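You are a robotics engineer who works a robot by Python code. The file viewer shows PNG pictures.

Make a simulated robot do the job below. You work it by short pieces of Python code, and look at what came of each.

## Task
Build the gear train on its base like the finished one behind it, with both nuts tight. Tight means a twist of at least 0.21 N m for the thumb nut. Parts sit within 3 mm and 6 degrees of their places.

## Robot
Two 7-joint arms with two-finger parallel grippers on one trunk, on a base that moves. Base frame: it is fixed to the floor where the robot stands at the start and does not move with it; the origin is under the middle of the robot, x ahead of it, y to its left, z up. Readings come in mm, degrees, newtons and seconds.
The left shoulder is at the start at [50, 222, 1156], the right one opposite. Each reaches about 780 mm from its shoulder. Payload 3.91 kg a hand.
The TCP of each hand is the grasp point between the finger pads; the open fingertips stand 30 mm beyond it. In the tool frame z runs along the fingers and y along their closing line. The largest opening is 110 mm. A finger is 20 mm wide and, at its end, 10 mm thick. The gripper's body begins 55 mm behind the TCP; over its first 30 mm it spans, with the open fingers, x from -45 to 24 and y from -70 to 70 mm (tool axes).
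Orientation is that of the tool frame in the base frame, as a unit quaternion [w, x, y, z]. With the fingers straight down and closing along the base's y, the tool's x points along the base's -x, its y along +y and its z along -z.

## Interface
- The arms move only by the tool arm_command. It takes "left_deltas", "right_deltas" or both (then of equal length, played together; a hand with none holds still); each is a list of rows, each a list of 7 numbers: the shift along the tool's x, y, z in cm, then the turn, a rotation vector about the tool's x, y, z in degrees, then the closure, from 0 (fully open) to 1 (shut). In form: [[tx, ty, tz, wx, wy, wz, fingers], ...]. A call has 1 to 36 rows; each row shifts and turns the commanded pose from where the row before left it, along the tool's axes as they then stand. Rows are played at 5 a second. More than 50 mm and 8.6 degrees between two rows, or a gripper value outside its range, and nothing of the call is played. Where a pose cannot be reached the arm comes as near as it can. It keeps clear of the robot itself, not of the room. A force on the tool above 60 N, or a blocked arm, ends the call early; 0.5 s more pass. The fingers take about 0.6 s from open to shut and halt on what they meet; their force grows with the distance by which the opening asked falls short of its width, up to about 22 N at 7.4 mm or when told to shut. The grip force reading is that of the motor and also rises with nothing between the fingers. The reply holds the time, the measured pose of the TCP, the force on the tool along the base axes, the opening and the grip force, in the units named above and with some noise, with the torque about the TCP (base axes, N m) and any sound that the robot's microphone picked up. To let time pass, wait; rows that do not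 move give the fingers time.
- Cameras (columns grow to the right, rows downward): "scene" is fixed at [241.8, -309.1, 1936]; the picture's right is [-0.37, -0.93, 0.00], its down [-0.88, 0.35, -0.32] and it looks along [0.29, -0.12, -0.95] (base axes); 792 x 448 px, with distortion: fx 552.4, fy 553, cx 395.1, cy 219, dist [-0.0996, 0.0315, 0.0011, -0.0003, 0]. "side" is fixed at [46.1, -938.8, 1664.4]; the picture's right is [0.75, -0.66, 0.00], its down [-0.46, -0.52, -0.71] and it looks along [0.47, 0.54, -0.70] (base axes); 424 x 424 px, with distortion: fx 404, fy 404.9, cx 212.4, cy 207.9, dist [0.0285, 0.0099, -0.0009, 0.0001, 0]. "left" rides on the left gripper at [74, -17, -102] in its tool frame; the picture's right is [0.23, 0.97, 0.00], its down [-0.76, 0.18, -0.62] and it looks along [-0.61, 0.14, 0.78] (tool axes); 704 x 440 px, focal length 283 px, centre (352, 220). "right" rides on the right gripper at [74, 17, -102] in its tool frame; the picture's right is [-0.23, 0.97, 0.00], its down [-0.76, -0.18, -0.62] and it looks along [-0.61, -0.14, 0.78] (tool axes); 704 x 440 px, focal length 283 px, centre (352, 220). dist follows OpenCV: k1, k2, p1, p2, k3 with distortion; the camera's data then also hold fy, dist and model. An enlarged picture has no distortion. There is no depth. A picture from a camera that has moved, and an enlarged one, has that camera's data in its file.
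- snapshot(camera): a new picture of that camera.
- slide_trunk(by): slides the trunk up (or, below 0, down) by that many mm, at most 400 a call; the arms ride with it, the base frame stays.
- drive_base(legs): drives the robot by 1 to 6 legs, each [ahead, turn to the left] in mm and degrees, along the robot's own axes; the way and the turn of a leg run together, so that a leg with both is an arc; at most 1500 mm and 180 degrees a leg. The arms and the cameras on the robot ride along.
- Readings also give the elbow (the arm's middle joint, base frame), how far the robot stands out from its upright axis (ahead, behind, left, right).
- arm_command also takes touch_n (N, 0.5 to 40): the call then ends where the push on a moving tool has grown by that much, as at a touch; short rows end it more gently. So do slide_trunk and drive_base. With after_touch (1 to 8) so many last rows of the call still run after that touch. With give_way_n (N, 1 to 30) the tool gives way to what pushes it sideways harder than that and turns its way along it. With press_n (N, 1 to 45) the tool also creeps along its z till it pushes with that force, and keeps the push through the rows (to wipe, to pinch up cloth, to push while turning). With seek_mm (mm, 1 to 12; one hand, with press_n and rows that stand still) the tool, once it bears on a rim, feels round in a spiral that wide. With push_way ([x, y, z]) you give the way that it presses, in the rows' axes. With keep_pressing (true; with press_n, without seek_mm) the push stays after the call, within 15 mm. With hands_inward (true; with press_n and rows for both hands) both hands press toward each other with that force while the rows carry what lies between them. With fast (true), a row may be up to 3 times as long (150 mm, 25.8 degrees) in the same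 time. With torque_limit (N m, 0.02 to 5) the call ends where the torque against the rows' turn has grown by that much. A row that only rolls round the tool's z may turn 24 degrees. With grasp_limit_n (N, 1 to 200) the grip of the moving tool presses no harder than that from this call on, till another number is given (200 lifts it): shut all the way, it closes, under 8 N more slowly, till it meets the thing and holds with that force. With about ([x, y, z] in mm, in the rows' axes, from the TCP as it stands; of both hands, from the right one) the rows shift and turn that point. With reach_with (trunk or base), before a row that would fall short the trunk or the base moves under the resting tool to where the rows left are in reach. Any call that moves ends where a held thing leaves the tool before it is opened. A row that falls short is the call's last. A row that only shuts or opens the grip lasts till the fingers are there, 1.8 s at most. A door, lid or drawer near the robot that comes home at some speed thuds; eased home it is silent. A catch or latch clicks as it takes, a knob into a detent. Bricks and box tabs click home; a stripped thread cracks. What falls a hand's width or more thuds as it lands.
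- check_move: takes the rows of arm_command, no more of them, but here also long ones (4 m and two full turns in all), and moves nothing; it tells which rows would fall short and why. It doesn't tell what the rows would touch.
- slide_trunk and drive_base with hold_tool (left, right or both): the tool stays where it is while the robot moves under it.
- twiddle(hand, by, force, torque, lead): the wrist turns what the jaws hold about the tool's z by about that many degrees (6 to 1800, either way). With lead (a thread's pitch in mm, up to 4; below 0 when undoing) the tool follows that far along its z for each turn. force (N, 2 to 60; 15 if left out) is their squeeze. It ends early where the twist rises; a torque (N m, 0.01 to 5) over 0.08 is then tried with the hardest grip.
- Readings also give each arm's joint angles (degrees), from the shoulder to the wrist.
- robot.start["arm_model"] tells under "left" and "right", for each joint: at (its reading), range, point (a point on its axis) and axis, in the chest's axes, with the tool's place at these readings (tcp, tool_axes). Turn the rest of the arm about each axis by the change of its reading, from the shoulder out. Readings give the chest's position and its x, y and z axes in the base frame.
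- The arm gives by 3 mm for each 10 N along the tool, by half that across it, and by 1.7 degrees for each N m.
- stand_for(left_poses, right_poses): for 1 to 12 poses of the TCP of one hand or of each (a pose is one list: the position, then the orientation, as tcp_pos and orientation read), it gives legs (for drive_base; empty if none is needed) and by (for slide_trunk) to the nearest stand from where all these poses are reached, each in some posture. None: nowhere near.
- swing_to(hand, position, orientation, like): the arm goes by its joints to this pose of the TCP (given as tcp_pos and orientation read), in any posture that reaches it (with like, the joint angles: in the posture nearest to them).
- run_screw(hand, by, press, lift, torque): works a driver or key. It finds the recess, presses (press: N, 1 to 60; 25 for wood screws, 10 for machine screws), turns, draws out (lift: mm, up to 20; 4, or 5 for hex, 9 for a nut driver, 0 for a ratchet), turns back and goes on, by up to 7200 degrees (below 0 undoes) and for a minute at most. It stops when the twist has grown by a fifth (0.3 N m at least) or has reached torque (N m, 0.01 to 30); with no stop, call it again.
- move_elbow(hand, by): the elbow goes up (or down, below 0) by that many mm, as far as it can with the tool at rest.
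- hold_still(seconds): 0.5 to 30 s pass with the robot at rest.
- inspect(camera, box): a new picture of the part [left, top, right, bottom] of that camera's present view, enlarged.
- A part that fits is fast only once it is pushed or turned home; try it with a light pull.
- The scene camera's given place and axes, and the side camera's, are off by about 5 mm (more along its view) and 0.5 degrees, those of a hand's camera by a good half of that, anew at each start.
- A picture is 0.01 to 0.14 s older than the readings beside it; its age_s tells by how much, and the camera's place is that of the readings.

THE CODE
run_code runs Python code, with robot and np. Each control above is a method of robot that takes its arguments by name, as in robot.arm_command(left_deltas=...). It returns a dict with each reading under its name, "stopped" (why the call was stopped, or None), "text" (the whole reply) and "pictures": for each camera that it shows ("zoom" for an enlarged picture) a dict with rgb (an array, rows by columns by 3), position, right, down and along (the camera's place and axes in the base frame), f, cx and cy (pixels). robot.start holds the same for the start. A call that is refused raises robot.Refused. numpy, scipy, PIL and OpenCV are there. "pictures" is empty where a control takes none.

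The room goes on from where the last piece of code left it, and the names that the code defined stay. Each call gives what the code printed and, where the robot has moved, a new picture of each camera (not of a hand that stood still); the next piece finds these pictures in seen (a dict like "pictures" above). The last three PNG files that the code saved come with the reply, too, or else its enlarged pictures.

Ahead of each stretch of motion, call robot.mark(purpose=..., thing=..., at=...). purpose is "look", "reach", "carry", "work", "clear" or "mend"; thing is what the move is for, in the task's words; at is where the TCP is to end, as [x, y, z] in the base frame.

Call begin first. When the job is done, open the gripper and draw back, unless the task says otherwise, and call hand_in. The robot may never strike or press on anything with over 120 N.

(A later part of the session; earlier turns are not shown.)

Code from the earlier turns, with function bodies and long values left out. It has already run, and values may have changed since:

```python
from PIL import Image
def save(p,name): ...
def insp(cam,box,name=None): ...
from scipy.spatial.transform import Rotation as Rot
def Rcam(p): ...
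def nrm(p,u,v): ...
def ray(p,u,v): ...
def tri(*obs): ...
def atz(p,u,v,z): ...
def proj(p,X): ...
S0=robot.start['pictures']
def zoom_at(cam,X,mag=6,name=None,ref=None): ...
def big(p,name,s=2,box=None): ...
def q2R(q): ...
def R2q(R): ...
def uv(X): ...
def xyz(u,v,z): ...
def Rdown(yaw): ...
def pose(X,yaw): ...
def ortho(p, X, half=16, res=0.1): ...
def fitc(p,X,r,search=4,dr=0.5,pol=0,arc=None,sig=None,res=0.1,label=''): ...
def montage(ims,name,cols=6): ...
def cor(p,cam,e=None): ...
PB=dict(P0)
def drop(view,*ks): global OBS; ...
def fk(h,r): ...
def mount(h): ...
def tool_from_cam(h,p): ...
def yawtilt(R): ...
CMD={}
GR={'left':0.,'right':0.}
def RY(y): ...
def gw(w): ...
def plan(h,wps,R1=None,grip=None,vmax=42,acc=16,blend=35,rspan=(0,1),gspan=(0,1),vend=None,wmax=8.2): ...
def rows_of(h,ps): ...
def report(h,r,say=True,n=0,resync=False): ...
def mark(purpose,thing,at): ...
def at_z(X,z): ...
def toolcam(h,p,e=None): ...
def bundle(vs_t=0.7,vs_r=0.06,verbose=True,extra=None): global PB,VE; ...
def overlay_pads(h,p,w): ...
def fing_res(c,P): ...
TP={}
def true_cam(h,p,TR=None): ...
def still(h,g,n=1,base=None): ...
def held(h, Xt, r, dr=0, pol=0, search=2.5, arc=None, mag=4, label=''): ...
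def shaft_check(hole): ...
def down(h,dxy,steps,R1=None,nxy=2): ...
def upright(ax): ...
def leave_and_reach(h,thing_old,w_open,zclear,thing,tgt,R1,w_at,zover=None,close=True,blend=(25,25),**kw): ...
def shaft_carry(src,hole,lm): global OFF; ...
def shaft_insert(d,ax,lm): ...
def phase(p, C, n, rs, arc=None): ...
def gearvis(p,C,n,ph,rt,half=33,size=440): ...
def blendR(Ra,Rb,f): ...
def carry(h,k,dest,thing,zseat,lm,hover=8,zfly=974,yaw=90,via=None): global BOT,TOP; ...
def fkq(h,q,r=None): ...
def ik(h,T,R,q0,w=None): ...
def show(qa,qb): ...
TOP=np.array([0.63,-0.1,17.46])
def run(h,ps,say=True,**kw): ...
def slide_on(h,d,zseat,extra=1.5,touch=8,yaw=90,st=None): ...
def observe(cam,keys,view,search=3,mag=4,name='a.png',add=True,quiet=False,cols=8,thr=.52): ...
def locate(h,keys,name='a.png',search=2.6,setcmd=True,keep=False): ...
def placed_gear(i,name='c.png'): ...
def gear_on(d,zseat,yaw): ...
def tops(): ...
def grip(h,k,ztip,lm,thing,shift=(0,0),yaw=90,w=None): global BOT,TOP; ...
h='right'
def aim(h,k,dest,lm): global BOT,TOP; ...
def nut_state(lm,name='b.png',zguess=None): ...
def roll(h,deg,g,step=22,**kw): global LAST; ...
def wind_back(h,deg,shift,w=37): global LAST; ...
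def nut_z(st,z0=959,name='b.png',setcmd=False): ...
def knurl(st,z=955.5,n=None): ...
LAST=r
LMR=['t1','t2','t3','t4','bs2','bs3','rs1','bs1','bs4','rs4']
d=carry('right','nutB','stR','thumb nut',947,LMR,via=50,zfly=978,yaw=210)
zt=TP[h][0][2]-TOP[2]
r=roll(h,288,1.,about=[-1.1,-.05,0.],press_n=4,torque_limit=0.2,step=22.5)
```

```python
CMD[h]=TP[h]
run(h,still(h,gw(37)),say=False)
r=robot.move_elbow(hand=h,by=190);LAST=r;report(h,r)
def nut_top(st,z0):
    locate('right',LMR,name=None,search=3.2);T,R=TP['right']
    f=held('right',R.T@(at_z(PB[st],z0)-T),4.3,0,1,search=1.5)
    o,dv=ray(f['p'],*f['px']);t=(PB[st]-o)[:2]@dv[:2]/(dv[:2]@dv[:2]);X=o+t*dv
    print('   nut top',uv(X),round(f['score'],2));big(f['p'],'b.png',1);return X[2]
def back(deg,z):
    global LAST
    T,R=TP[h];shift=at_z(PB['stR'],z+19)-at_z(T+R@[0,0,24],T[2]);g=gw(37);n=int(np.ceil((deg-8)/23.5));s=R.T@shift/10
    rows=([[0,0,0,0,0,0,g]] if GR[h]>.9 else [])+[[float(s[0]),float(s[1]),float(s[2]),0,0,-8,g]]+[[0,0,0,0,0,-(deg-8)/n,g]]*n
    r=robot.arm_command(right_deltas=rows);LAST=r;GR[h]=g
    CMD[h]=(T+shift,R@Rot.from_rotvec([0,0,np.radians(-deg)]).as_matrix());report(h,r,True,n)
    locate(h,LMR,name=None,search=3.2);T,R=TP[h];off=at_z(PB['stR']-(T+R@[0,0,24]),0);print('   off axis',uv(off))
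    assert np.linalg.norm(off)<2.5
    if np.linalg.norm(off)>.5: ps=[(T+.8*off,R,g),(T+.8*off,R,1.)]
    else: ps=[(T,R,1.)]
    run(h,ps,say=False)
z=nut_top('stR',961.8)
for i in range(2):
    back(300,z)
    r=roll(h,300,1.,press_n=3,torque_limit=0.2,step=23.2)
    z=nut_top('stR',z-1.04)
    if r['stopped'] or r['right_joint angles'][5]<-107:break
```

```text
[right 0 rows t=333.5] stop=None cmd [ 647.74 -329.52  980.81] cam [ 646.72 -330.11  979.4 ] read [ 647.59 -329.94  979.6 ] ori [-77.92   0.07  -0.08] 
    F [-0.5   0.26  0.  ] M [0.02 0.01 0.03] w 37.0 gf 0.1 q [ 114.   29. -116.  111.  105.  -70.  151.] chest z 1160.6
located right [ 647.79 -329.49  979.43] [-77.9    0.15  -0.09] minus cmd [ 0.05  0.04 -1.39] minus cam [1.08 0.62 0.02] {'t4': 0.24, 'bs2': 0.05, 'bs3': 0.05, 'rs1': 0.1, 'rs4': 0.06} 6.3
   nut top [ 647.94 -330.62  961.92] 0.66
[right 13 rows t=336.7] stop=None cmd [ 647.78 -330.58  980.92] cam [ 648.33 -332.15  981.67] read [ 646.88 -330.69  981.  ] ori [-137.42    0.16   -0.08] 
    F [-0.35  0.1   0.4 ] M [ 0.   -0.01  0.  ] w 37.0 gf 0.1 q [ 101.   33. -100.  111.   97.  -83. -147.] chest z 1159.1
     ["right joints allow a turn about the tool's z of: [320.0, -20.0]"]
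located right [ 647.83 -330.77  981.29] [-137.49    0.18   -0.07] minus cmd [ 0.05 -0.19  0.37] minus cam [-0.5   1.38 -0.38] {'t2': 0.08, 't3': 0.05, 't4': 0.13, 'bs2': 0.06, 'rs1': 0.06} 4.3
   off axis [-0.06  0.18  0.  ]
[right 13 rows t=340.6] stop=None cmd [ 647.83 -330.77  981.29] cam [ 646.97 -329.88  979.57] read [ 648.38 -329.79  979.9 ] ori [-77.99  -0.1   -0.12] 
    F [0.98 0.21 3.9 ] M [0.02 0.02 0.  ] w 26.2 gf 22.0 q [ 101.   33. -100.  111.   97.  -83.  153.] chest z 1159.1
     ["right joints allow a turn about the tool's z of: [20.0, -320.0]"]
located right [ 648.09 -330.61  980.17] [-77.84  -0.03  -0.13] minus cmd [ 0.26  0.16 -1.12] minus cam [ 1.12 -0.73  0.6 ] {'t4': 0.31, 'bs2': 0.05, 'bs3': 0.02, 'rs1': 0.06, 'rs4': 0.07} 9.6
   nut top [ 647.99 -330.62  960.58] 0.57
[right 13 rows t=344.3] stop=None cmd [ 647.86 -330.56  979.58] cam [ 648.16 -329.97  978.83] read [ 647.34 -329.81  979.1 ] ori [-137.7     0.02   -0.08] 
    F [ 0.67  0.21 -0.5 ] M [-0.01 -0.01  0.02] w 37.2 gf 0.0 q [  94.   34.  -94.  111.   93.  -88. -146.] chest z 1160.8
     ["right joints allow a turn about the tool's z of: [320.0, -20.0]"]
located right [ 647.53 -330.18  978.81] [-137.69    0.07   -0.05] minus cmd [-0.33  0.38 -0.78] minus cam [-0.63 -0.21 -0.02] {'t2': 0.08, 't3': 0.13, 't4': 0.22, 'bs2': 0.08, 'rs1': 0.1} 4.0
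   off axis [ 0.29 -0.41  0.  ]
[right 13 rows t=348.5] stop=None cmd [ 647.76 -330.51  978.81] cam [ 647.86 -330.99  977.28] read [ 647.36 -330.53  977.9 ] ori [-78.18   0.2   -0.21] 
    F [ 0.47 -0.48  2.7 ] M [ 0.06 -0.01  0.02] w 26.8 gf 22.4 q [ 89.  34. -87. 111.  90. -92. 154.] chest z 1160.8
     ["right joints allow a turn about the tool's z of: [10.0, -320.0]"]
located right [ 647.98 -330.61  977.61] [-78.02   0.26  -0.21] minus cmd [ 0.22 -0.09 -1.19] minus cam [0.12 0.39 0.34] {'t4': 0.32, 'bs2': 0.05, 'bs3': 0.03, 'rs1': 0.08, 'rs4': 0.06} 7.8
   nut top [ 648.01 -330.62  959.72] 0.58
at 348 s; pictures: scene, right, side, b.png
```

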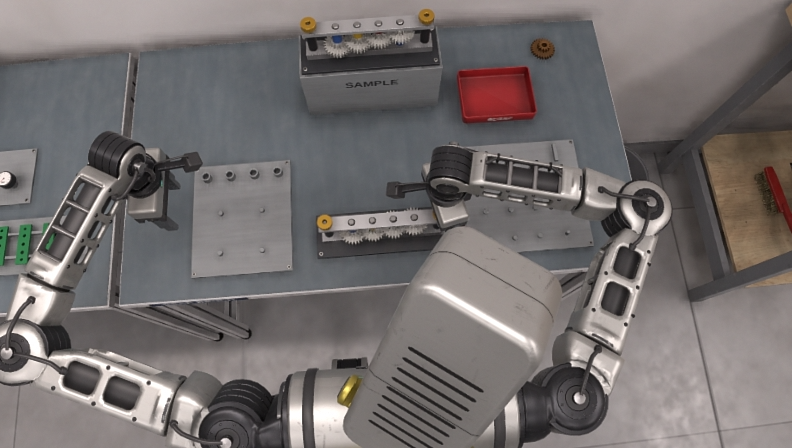

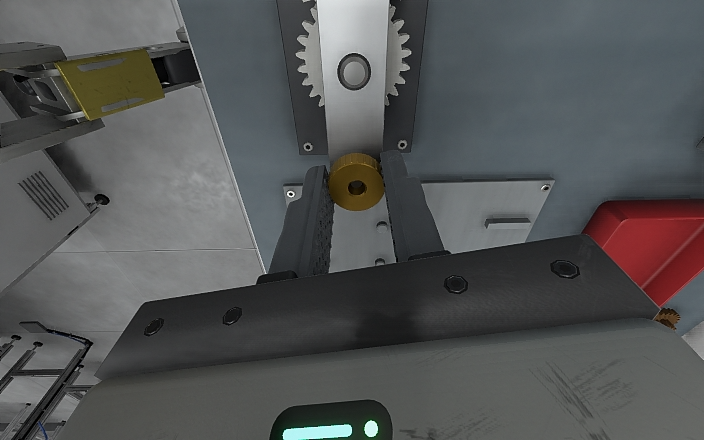

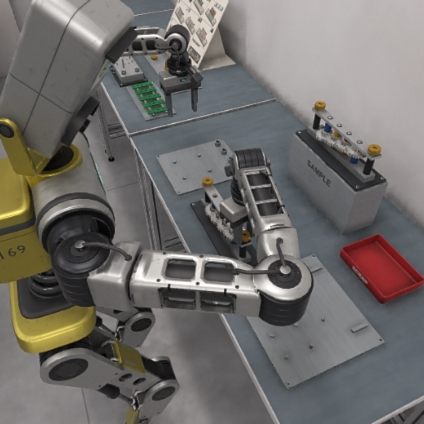

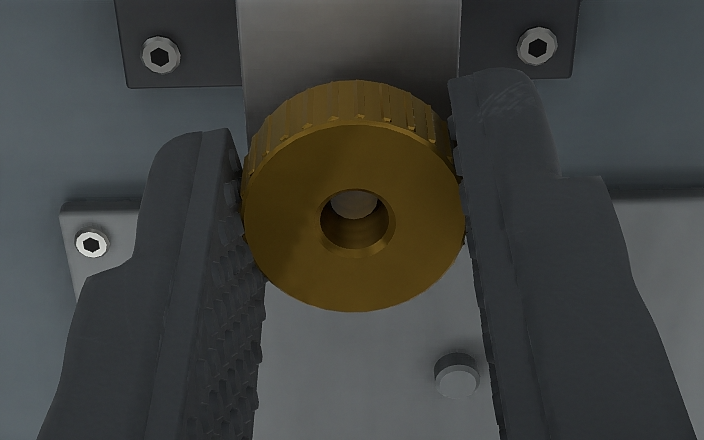

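```python
for i in range(2):
    back(300,z)
    r=roll(h,300,1.,press_n=3,torque_limit=0.2,step=23.2)
    z=nut_top('stR',z-1.04)
    if r['stopped'] or r['right_joint angles'][5]<-107:break
knurl('stR',z=z-2.1,n=29)
```

```text
[right 13 rows t=351.9] stop=None cmd [ 647.73 -330.53  978.72] cam [ 645.69 -331.61  977.42] read [ 646.01 -329.91  976.5 ] ori [-137.59    0.25   -0.  ] 
    F [-0.33  1.05 -0.8 ] M [-0.07  0.02  0.03] w 36.9 gf 0.1 q [  88.   34.  -87.  111.   89.  -92. -146.] chest z 1161.0
     ["right joints allow a turn about the tool's z of: [310.0, -20.0]"]
located right [ 646.5 -330.9  977.3] [-137.61    0.27    0.01] minus cmd [-1.23 -0.37 -1.42] minus cam [ 0.82  0.71 -0.11] {'t2': 0.08, 't3': 0.07, 't4': 0.14, 'bs2': 0.05, 'rs1': 0.05} 2.5
   off axis [1.23 0.28 0.  ]
[right 13 rows t=356.1] stop=None cmd [ 647.49 -330.68  977.3 ] cam [ 649.12 -331.03  976.03] read [ 647.26 -330.56  977.  ] ori [-77.98   0.04  -0.4 ] 
    F [ 0.12 -0.7   2.4 ] M [-0.01 -0.01  0.02] w 27.1 gf 21.6 q [  78.   33.  -76.  111.   84. -101.  154.] chest z 1161.0
     ["right joints allow a turn about the tool's z of: [20.0, -320.0]"]
located right [ 648.01 -330.83  975.64] [-77.94   0.05  -0.38] minus cmd [ 0.52 -0.16 -1.67] minus cam [-1.11  0.2  -0.39] {'t4': 0.17, 'bs2': 0.01, 'bs3': 0.01, 'rs1': 0.03, 'rs4': 0.0} 2.5
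   nut top [ 647.87 -330.62  958.43] 0.58
[right 13 rows t=359.9] stop=None cmd [ 647.82 -330.46  977.43] cam [ 646.26 -330.71  976.91] read [ 647.48 -328.61  975.9 ] ori [-137.89    0.21   -0.07] 
    F [ 0.22 -0.35  0.  ] M [-0.01  0.05 -0.02] w 37.1 gf 0.1 q [  85.   34.  -83.  111.   87.  -96. -146.] chest z 1160.9
     ["right joints allow a turn about the tool's z of: [320.0, -20.0]"]
located right [ 647.41 -330.19  976.91] [-137.88    0.27   -0.04] minus cmd [-0.41  0.26 -0.52] minus cam [1.16 0.51 0.01] {'t2': 0.1, 't3': 0.16, 't4': 0.25, 'bs2': 0.09, 'rs1': 0.11} 6.7
   off axis [ 0.32 -0.41  0.  ]
[right 13 rows t=364.4] stop=stopped in row 13 (right hand): the torque grew by the amount asked; the commanded pose is now the measured one cmd [ 647.67 -330.52  976.91] cam [ 647.79 -330.37  976.38] read [ 648.58 -330.78  974.2 ] ori [-46.18   0.07  -0.12] 
    F [-0.98  2.1  -0.8 ] M [-0.09  0.06 -0.03] w 26.3 gf 21.9 q [  74.   32.  -70.  111.   80. -105.  121.] chest z 1160.8
     ["right joints allow a turn about the tool's z of: [50.0, -290.0]", 'stopped in row 13 (right hand): the torque grew by the amount asked; the commanded pose is now the measured one']
located right [ 648.11 -330.42  975.82] [-46.18   0.08  -0.11] minus cmd [ 0.44  0.1  -1.1 ] minus cam [ 0.32 -0.05 -0.57] {'bs3': 0.07, 'rs1': 0.08} 2.2
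   nut top [ 648.01 -330.51  957.83] 0.67
ribs 29 phase -4.81
at 364 s; pictures: scene, right, side, b.png
```

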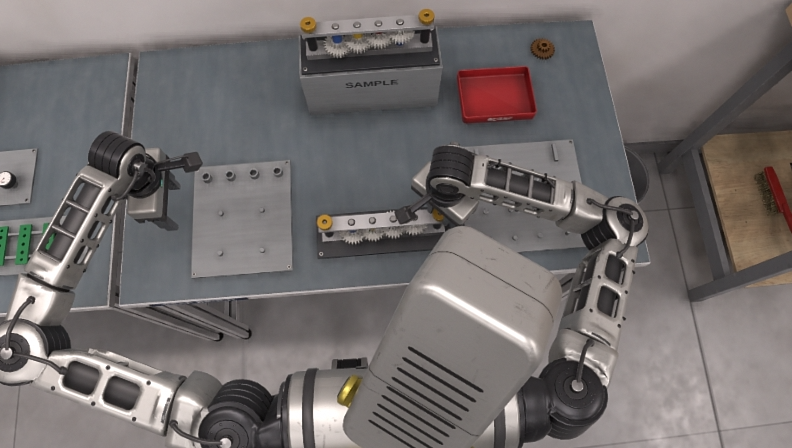

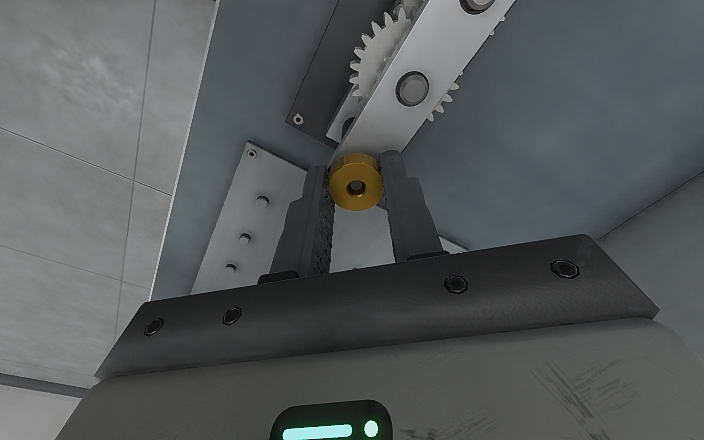

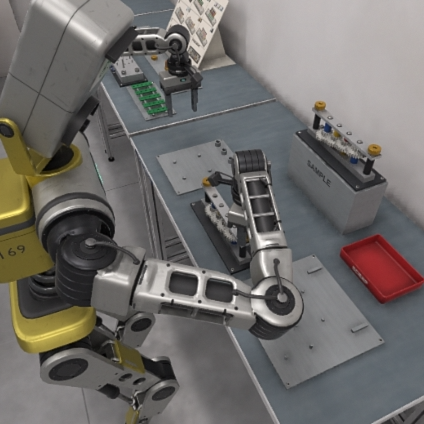

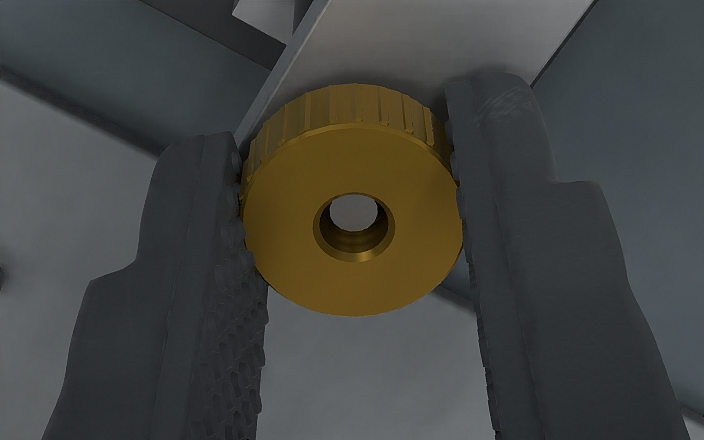

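```python
r=roll(h,42,1.,torque_limit=0.29,step=4.2)
z=nut_top('stR',957.7);knurl('stR',z=955.6,n=29)
```

```text
[right 10 rows t=365.2] stop=stopped in row 3 (right hand): the torque grew by the amount asked; the commanded pose is now the measured one cmd [ 648.11 -330.42  975.82] cam [ 647.88 -331.23  976.18] read [ 649.58 -329.62  975.2 ] ori [-48.78  -0.03  -0.  ] 
    F [-0.37  0.51  0.1 ] M [ 0.08 -0.1  -0.12] w 26.2 gf 21.8 q [  76.   32.  -73.  111.   82. -103.  124.] chest z 1160.6
     ["right joints allow a turn about the tool's z of: [50.0, -290.0]", 'stopped in row 3 (right hand): the torque grew by the amount asked; the commanded pose is now the measured one']
located right [ 648.62 -331.33  975.54] [-48.76   0.01  -0.01] minus cmd [ 0.51 -0.92 -0.28] minus cam [ 0.74 -0.1  -0.64] {'t4': 0.29, 'bs3': 0.01, 'rs1': 0.07, 'rs4': 0.02} 4.0
   nut top [ 647.9  -330.59  958.14] 0.64
ribs 29 phase -4.57
at 365 s; pictures: scene, side, b.png
```

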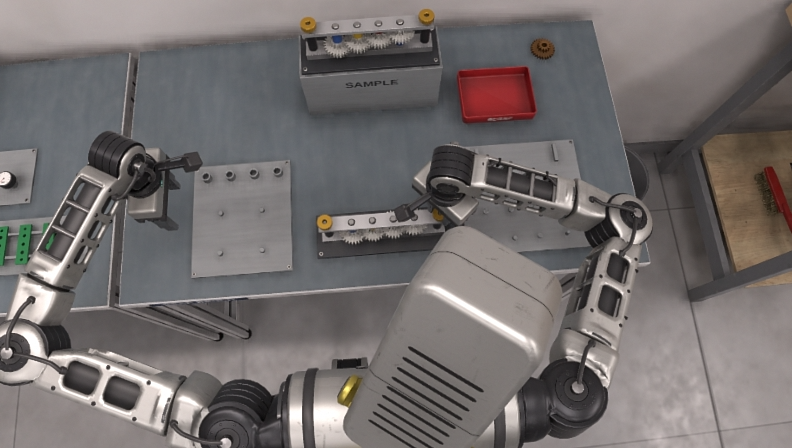

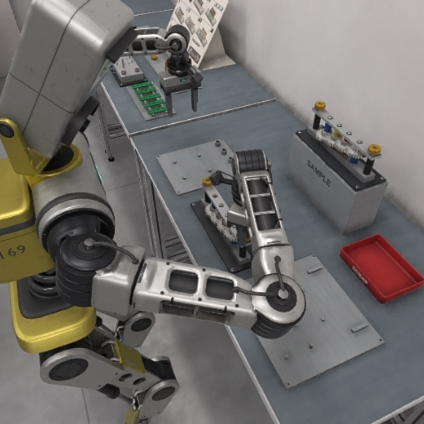

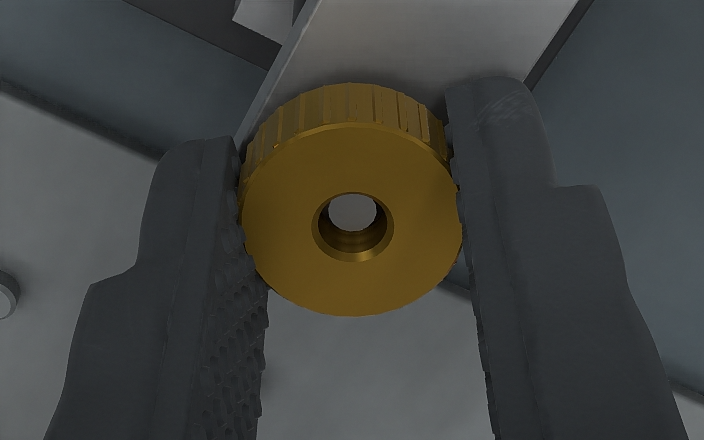

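```python
r=roll(h,35,1.,torque_limit=0.45,step=7)
z=nut_top('stR',957.7);knurl('stR',z=955.6,n=29)
```

```text
[right 5 rows t=366.9] stop=None cmd [ 648.62 -331.33  975.54] cam [ 646.88 -331.91  975.92] read [ 648.21 -330.58  975.2 ] ori [-83.38   0.09  -0.25] 
    F [-1.13 -1.4   0.4 ] M [ 0.02 -0.02 -0.02] w 26.3 gf 21.8 q [  78.   32.  -75.  111.   83. -102.  159.] chest z 1160.5
     ["right joints allow a turn about the tool's z of: [10.0, -330.0]"]
located right [ 648.07 -330.81  975.46] [-83.35   0.14  -0.24] minus cmd [-0.55  0.53 -0.08] minus cam [ 1.19  1.11 -0.46] {'t4': 0.28, 'bs2': 0.03, 'bs3': 0.07, 'rs4': 0.02} 5.9
   nut top [ 648.   -330.63  957.78] 0.68
ribs 29 phase 2.35
at 367 s; pictures: scene, right, side, b.png
```

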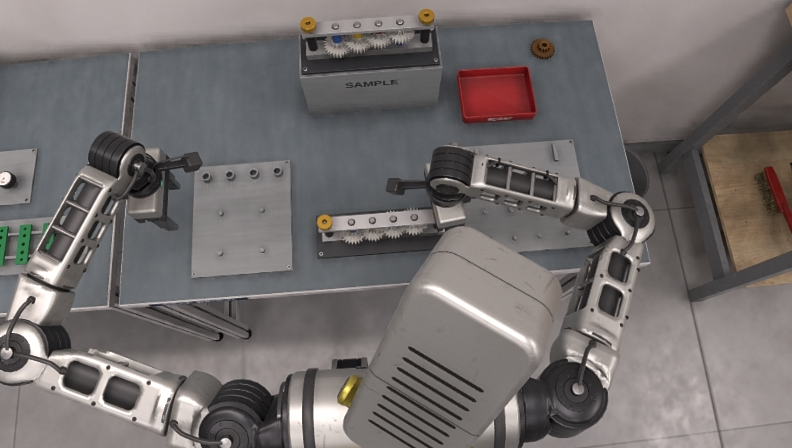

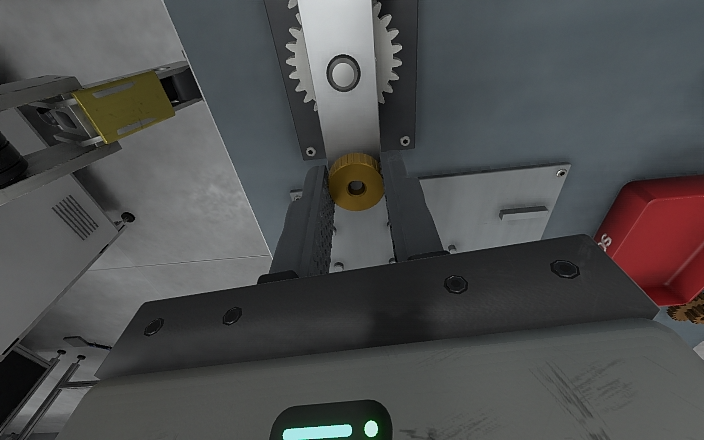

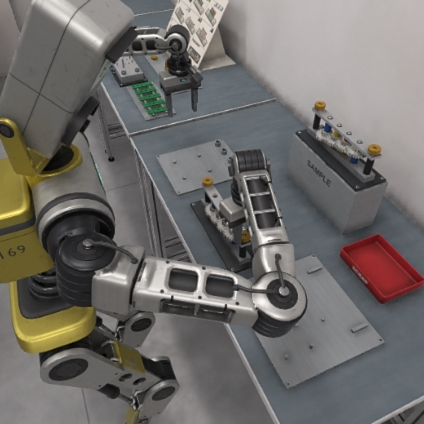

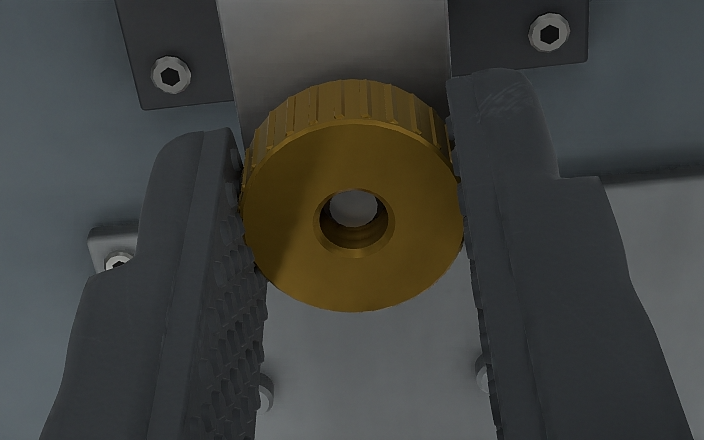

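```python
r=roll(h,10,1.,torque_limit=0.24,step=3.4)
z=nut_top('stR',957.7);knurl('stR',z=955.6,n=29)
```

```text
[right 3 rows t=367.7] stop=stopped in row 3 (right hand): the torque grew by the amount asked; the commanded pose is now the measured one cmd [ 648.07 -330.81  975.46] cam [ 647.5  -331.12  974.54] read [ 648.15 -330.39  975.2 ] ori [-86.78   0.1   -0.12] 
    F [ 0.16 -0.16  0.6 ] M [-0.03 -0.05 -0.25] w 26.3 gf 22.2 q [  77.   32.  -74.  111.   83. -102.  162.] chest z 1160.5
     ["right joints allow a turn about the tool's z of: [10.0, -330.0]", 'stopped in row 3 (right hand): the torque grew by the amount asked; the commanded pose is now the measured one']
located right [ 647.89 -330.72  975.29] [-86.76   0.14  -0.13] minus cmd [-0.18  0.08 -0.17] minus cam [0.39 0.4  0.75] {'t4': 0.19, 'bs2': 0.01, 'bs3': 0.01, 'rs4': 0.04} 3.3
   nut top [ 647.89 -330.62  957.81] 0.63
ribs 29 phase 2.7
at 368 s; pictures: scene, right, side, b.png
```

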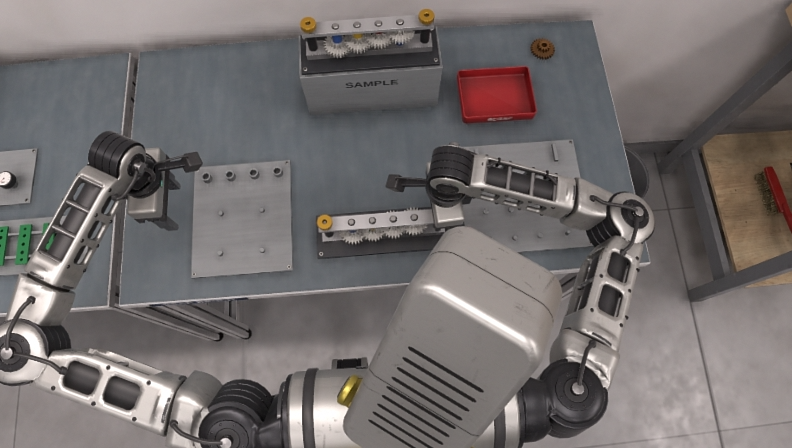

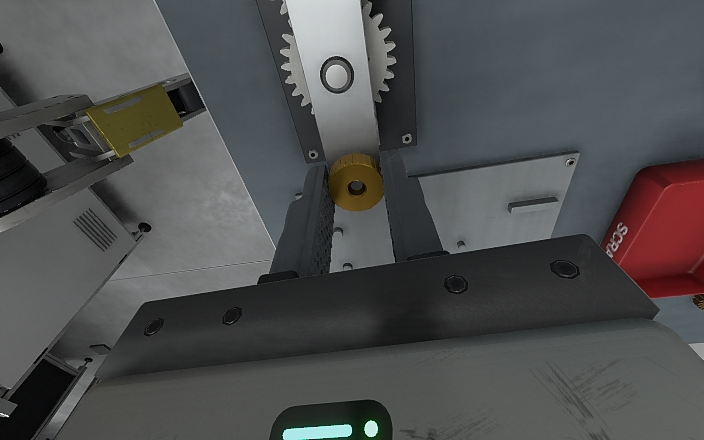

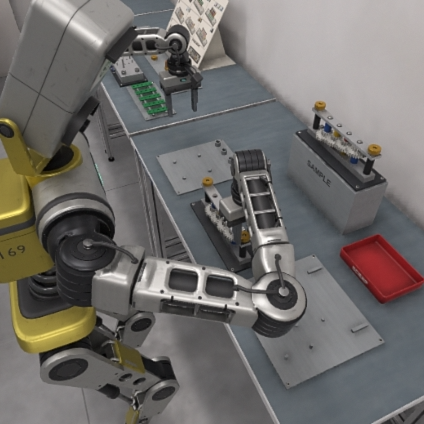

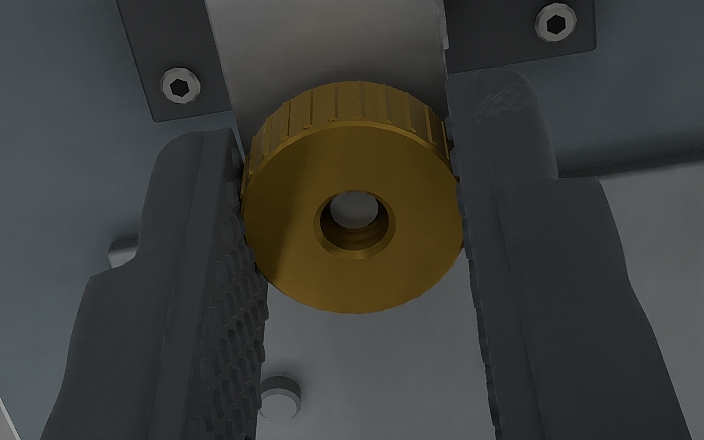

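```python
c=CMD[h][0];tgt=xyz(680,-560,1035)
mark('clear','thumb nut',tgt)
run(h,still(h,gw(42)),say=False)
z=nut_top('stR',957.7);knurl('stR',z=955.6,n=29)
r=run(h,plan(h,[at_z(c,1018),tgt],RY(-45),gw(66),blend=20,rspan=(.15,1),gspan=(.2,.8)))
pa=cor(zoom_at('scene',xyz(648,-222,925),5.2,ref=cor(S0['scene'],'scene')),'scene');pb=cor(zoom_at('side',xyz(648,-222,920),4.6,ref=cor(S0['side'],'side')),'side')
sa=cor(zoom_at('scene',xyz(978,-222,1075),5.0,ref=cor(S0['scene'],'scene')),'scene');sb=cor(zoom_at('side',xyz(978,-222,1070),4.4,ref=cor(S0['side'],'side')),'side')
def fit_(a,H,W): 
    o=np.zeros((H,W,3),np.uint8);a=a[:H,:W];o[:a.shape[0],:a.shape[1]]=a;return o
Image.fromarray(np.vstack([np.hstack([fit_(a['rgb'],440,792),fit_(b['rgb'],440,424)]) for a,b in((pa,pb),(sa,sb))])).save('a.png')
for k,z0,rr,pol in[('stL',957.8,4.3,1),('stR',957.8,4.3,1)]+[('h'+i,946.8,4.53,0) for i in'1234']:
    X=at_z(PB[k],z0);fa=fitc(pa,X,rr,.8,0,pol);fb=fitc(pb,X,rr,.8,0,pol);Y,e=tri((pa,*fa['px']),(pb,*fb['px']))
    print(k,uv(Y-X)[:2],'height over base screws',round(Y[2]-869.42,2),'(sample: nuts 88.75, shafts 77.2)')
Image.fromarray(np.vstack([S0['scene']['rgb'],robot.snapshot(camera='scene')['pictures']['scene']['rgb']])).save('c.png')
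```

```text
located right [ 647.97 -330.6   975.41] [-85.89   0.11  -0.12] minus cmd [0.08 0.12 0.12] minus cam [ 0.56  0.76 -0.24] {'t4': 0.21, 'bs2': 0.03, 'bs3': 0.05, 'rs4': 0.02} 2.8
   nut top [ 647.93 -330.63  957.82] 0.71
ribs 29 phase 2.63
[right 9 rows t=370.5] stop=None cmd [ 680. -560. 1035.] cam [ 680.05 -559.88 1036.55] read [ 678.96 -558.48 1035.7 ] ori [-45.3   -0.24  -0.02] 
    F [0.  0.  0.2] M [-0.   -0.02 -0.01] w 66.0 gf 0.1 q [  86.   64.  -72.  102.   91. -104.   83.] chest z 1160.0
     ["right joints allow a turn about the tool's z of: [90.0, -250.0]"]
stL [-0.16 -0.07] height over base screws 88.36 (sample: nuts 88.75, shafts 77.2)
stR [-0.05  0.12] height over base screws 88.05 (sample: nuts 88.75, shafts 77.2)
h1 [-0.07  0.09] height over base screws 77.36 (sample: nuts 88.75, shafts 77.2)
h2 [-0.08  0.14] height over base screws 77.29 (sample: nuts 88.75, shafts 77.2)
h3 [0.07 0.06] height over base screws 77.4 (sample: nuts 88.75, shafts 77.2)
h4 [-0.12  0.08] height over base screws 77.29 (sample: nuts 88.75, shafts 77.2)
at 371 s; pictures: scene, right, side, b.png, a.png, c.png
```

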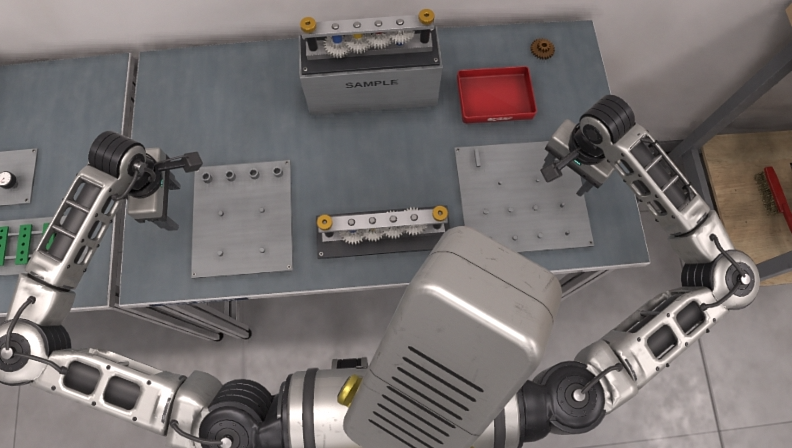

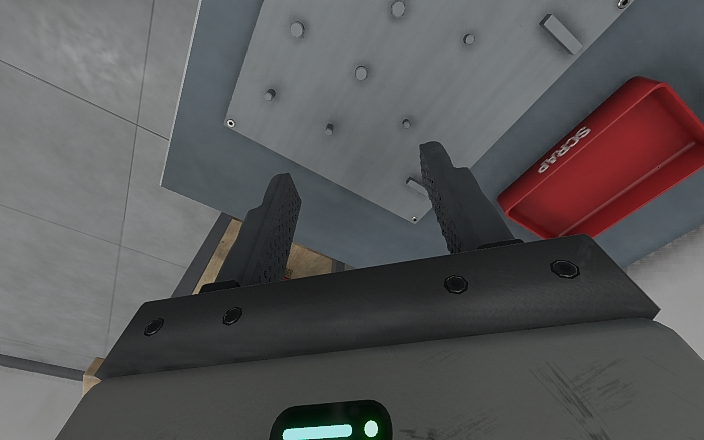

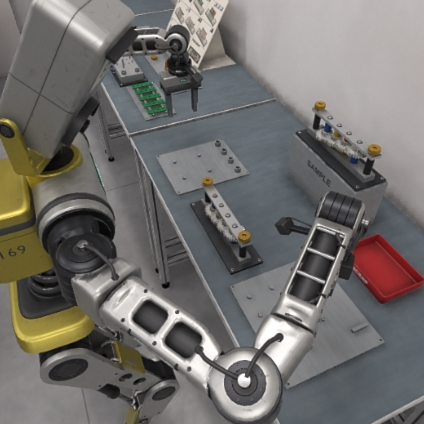

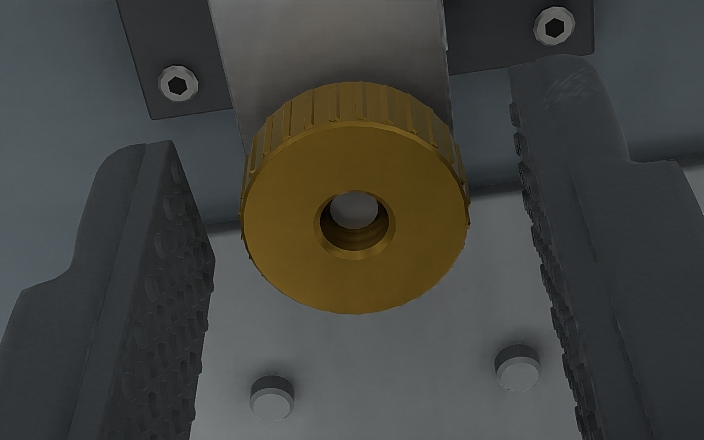

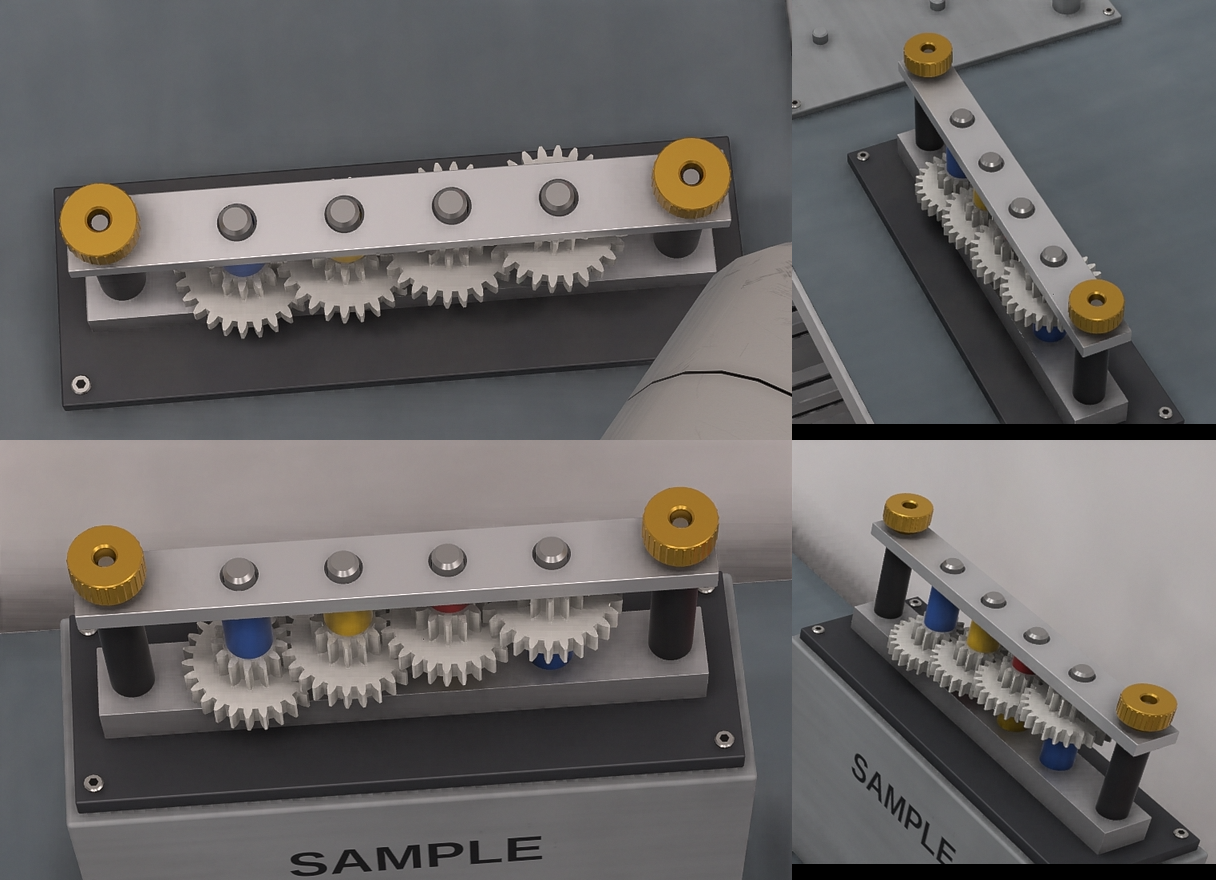

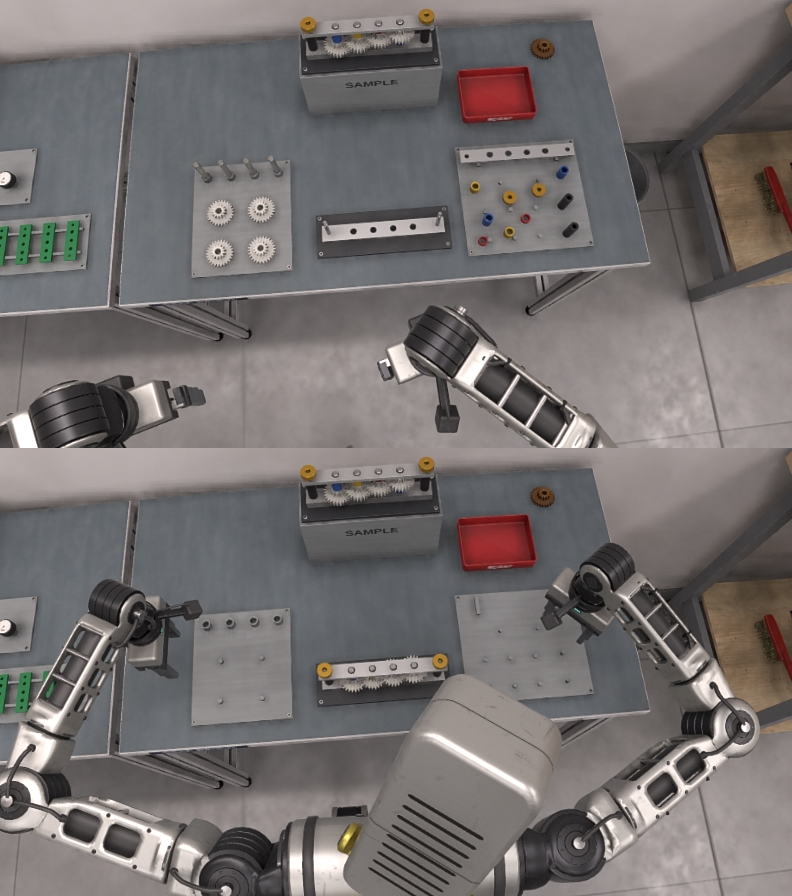

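Request:
hand_in()

```text
Handed in.
```

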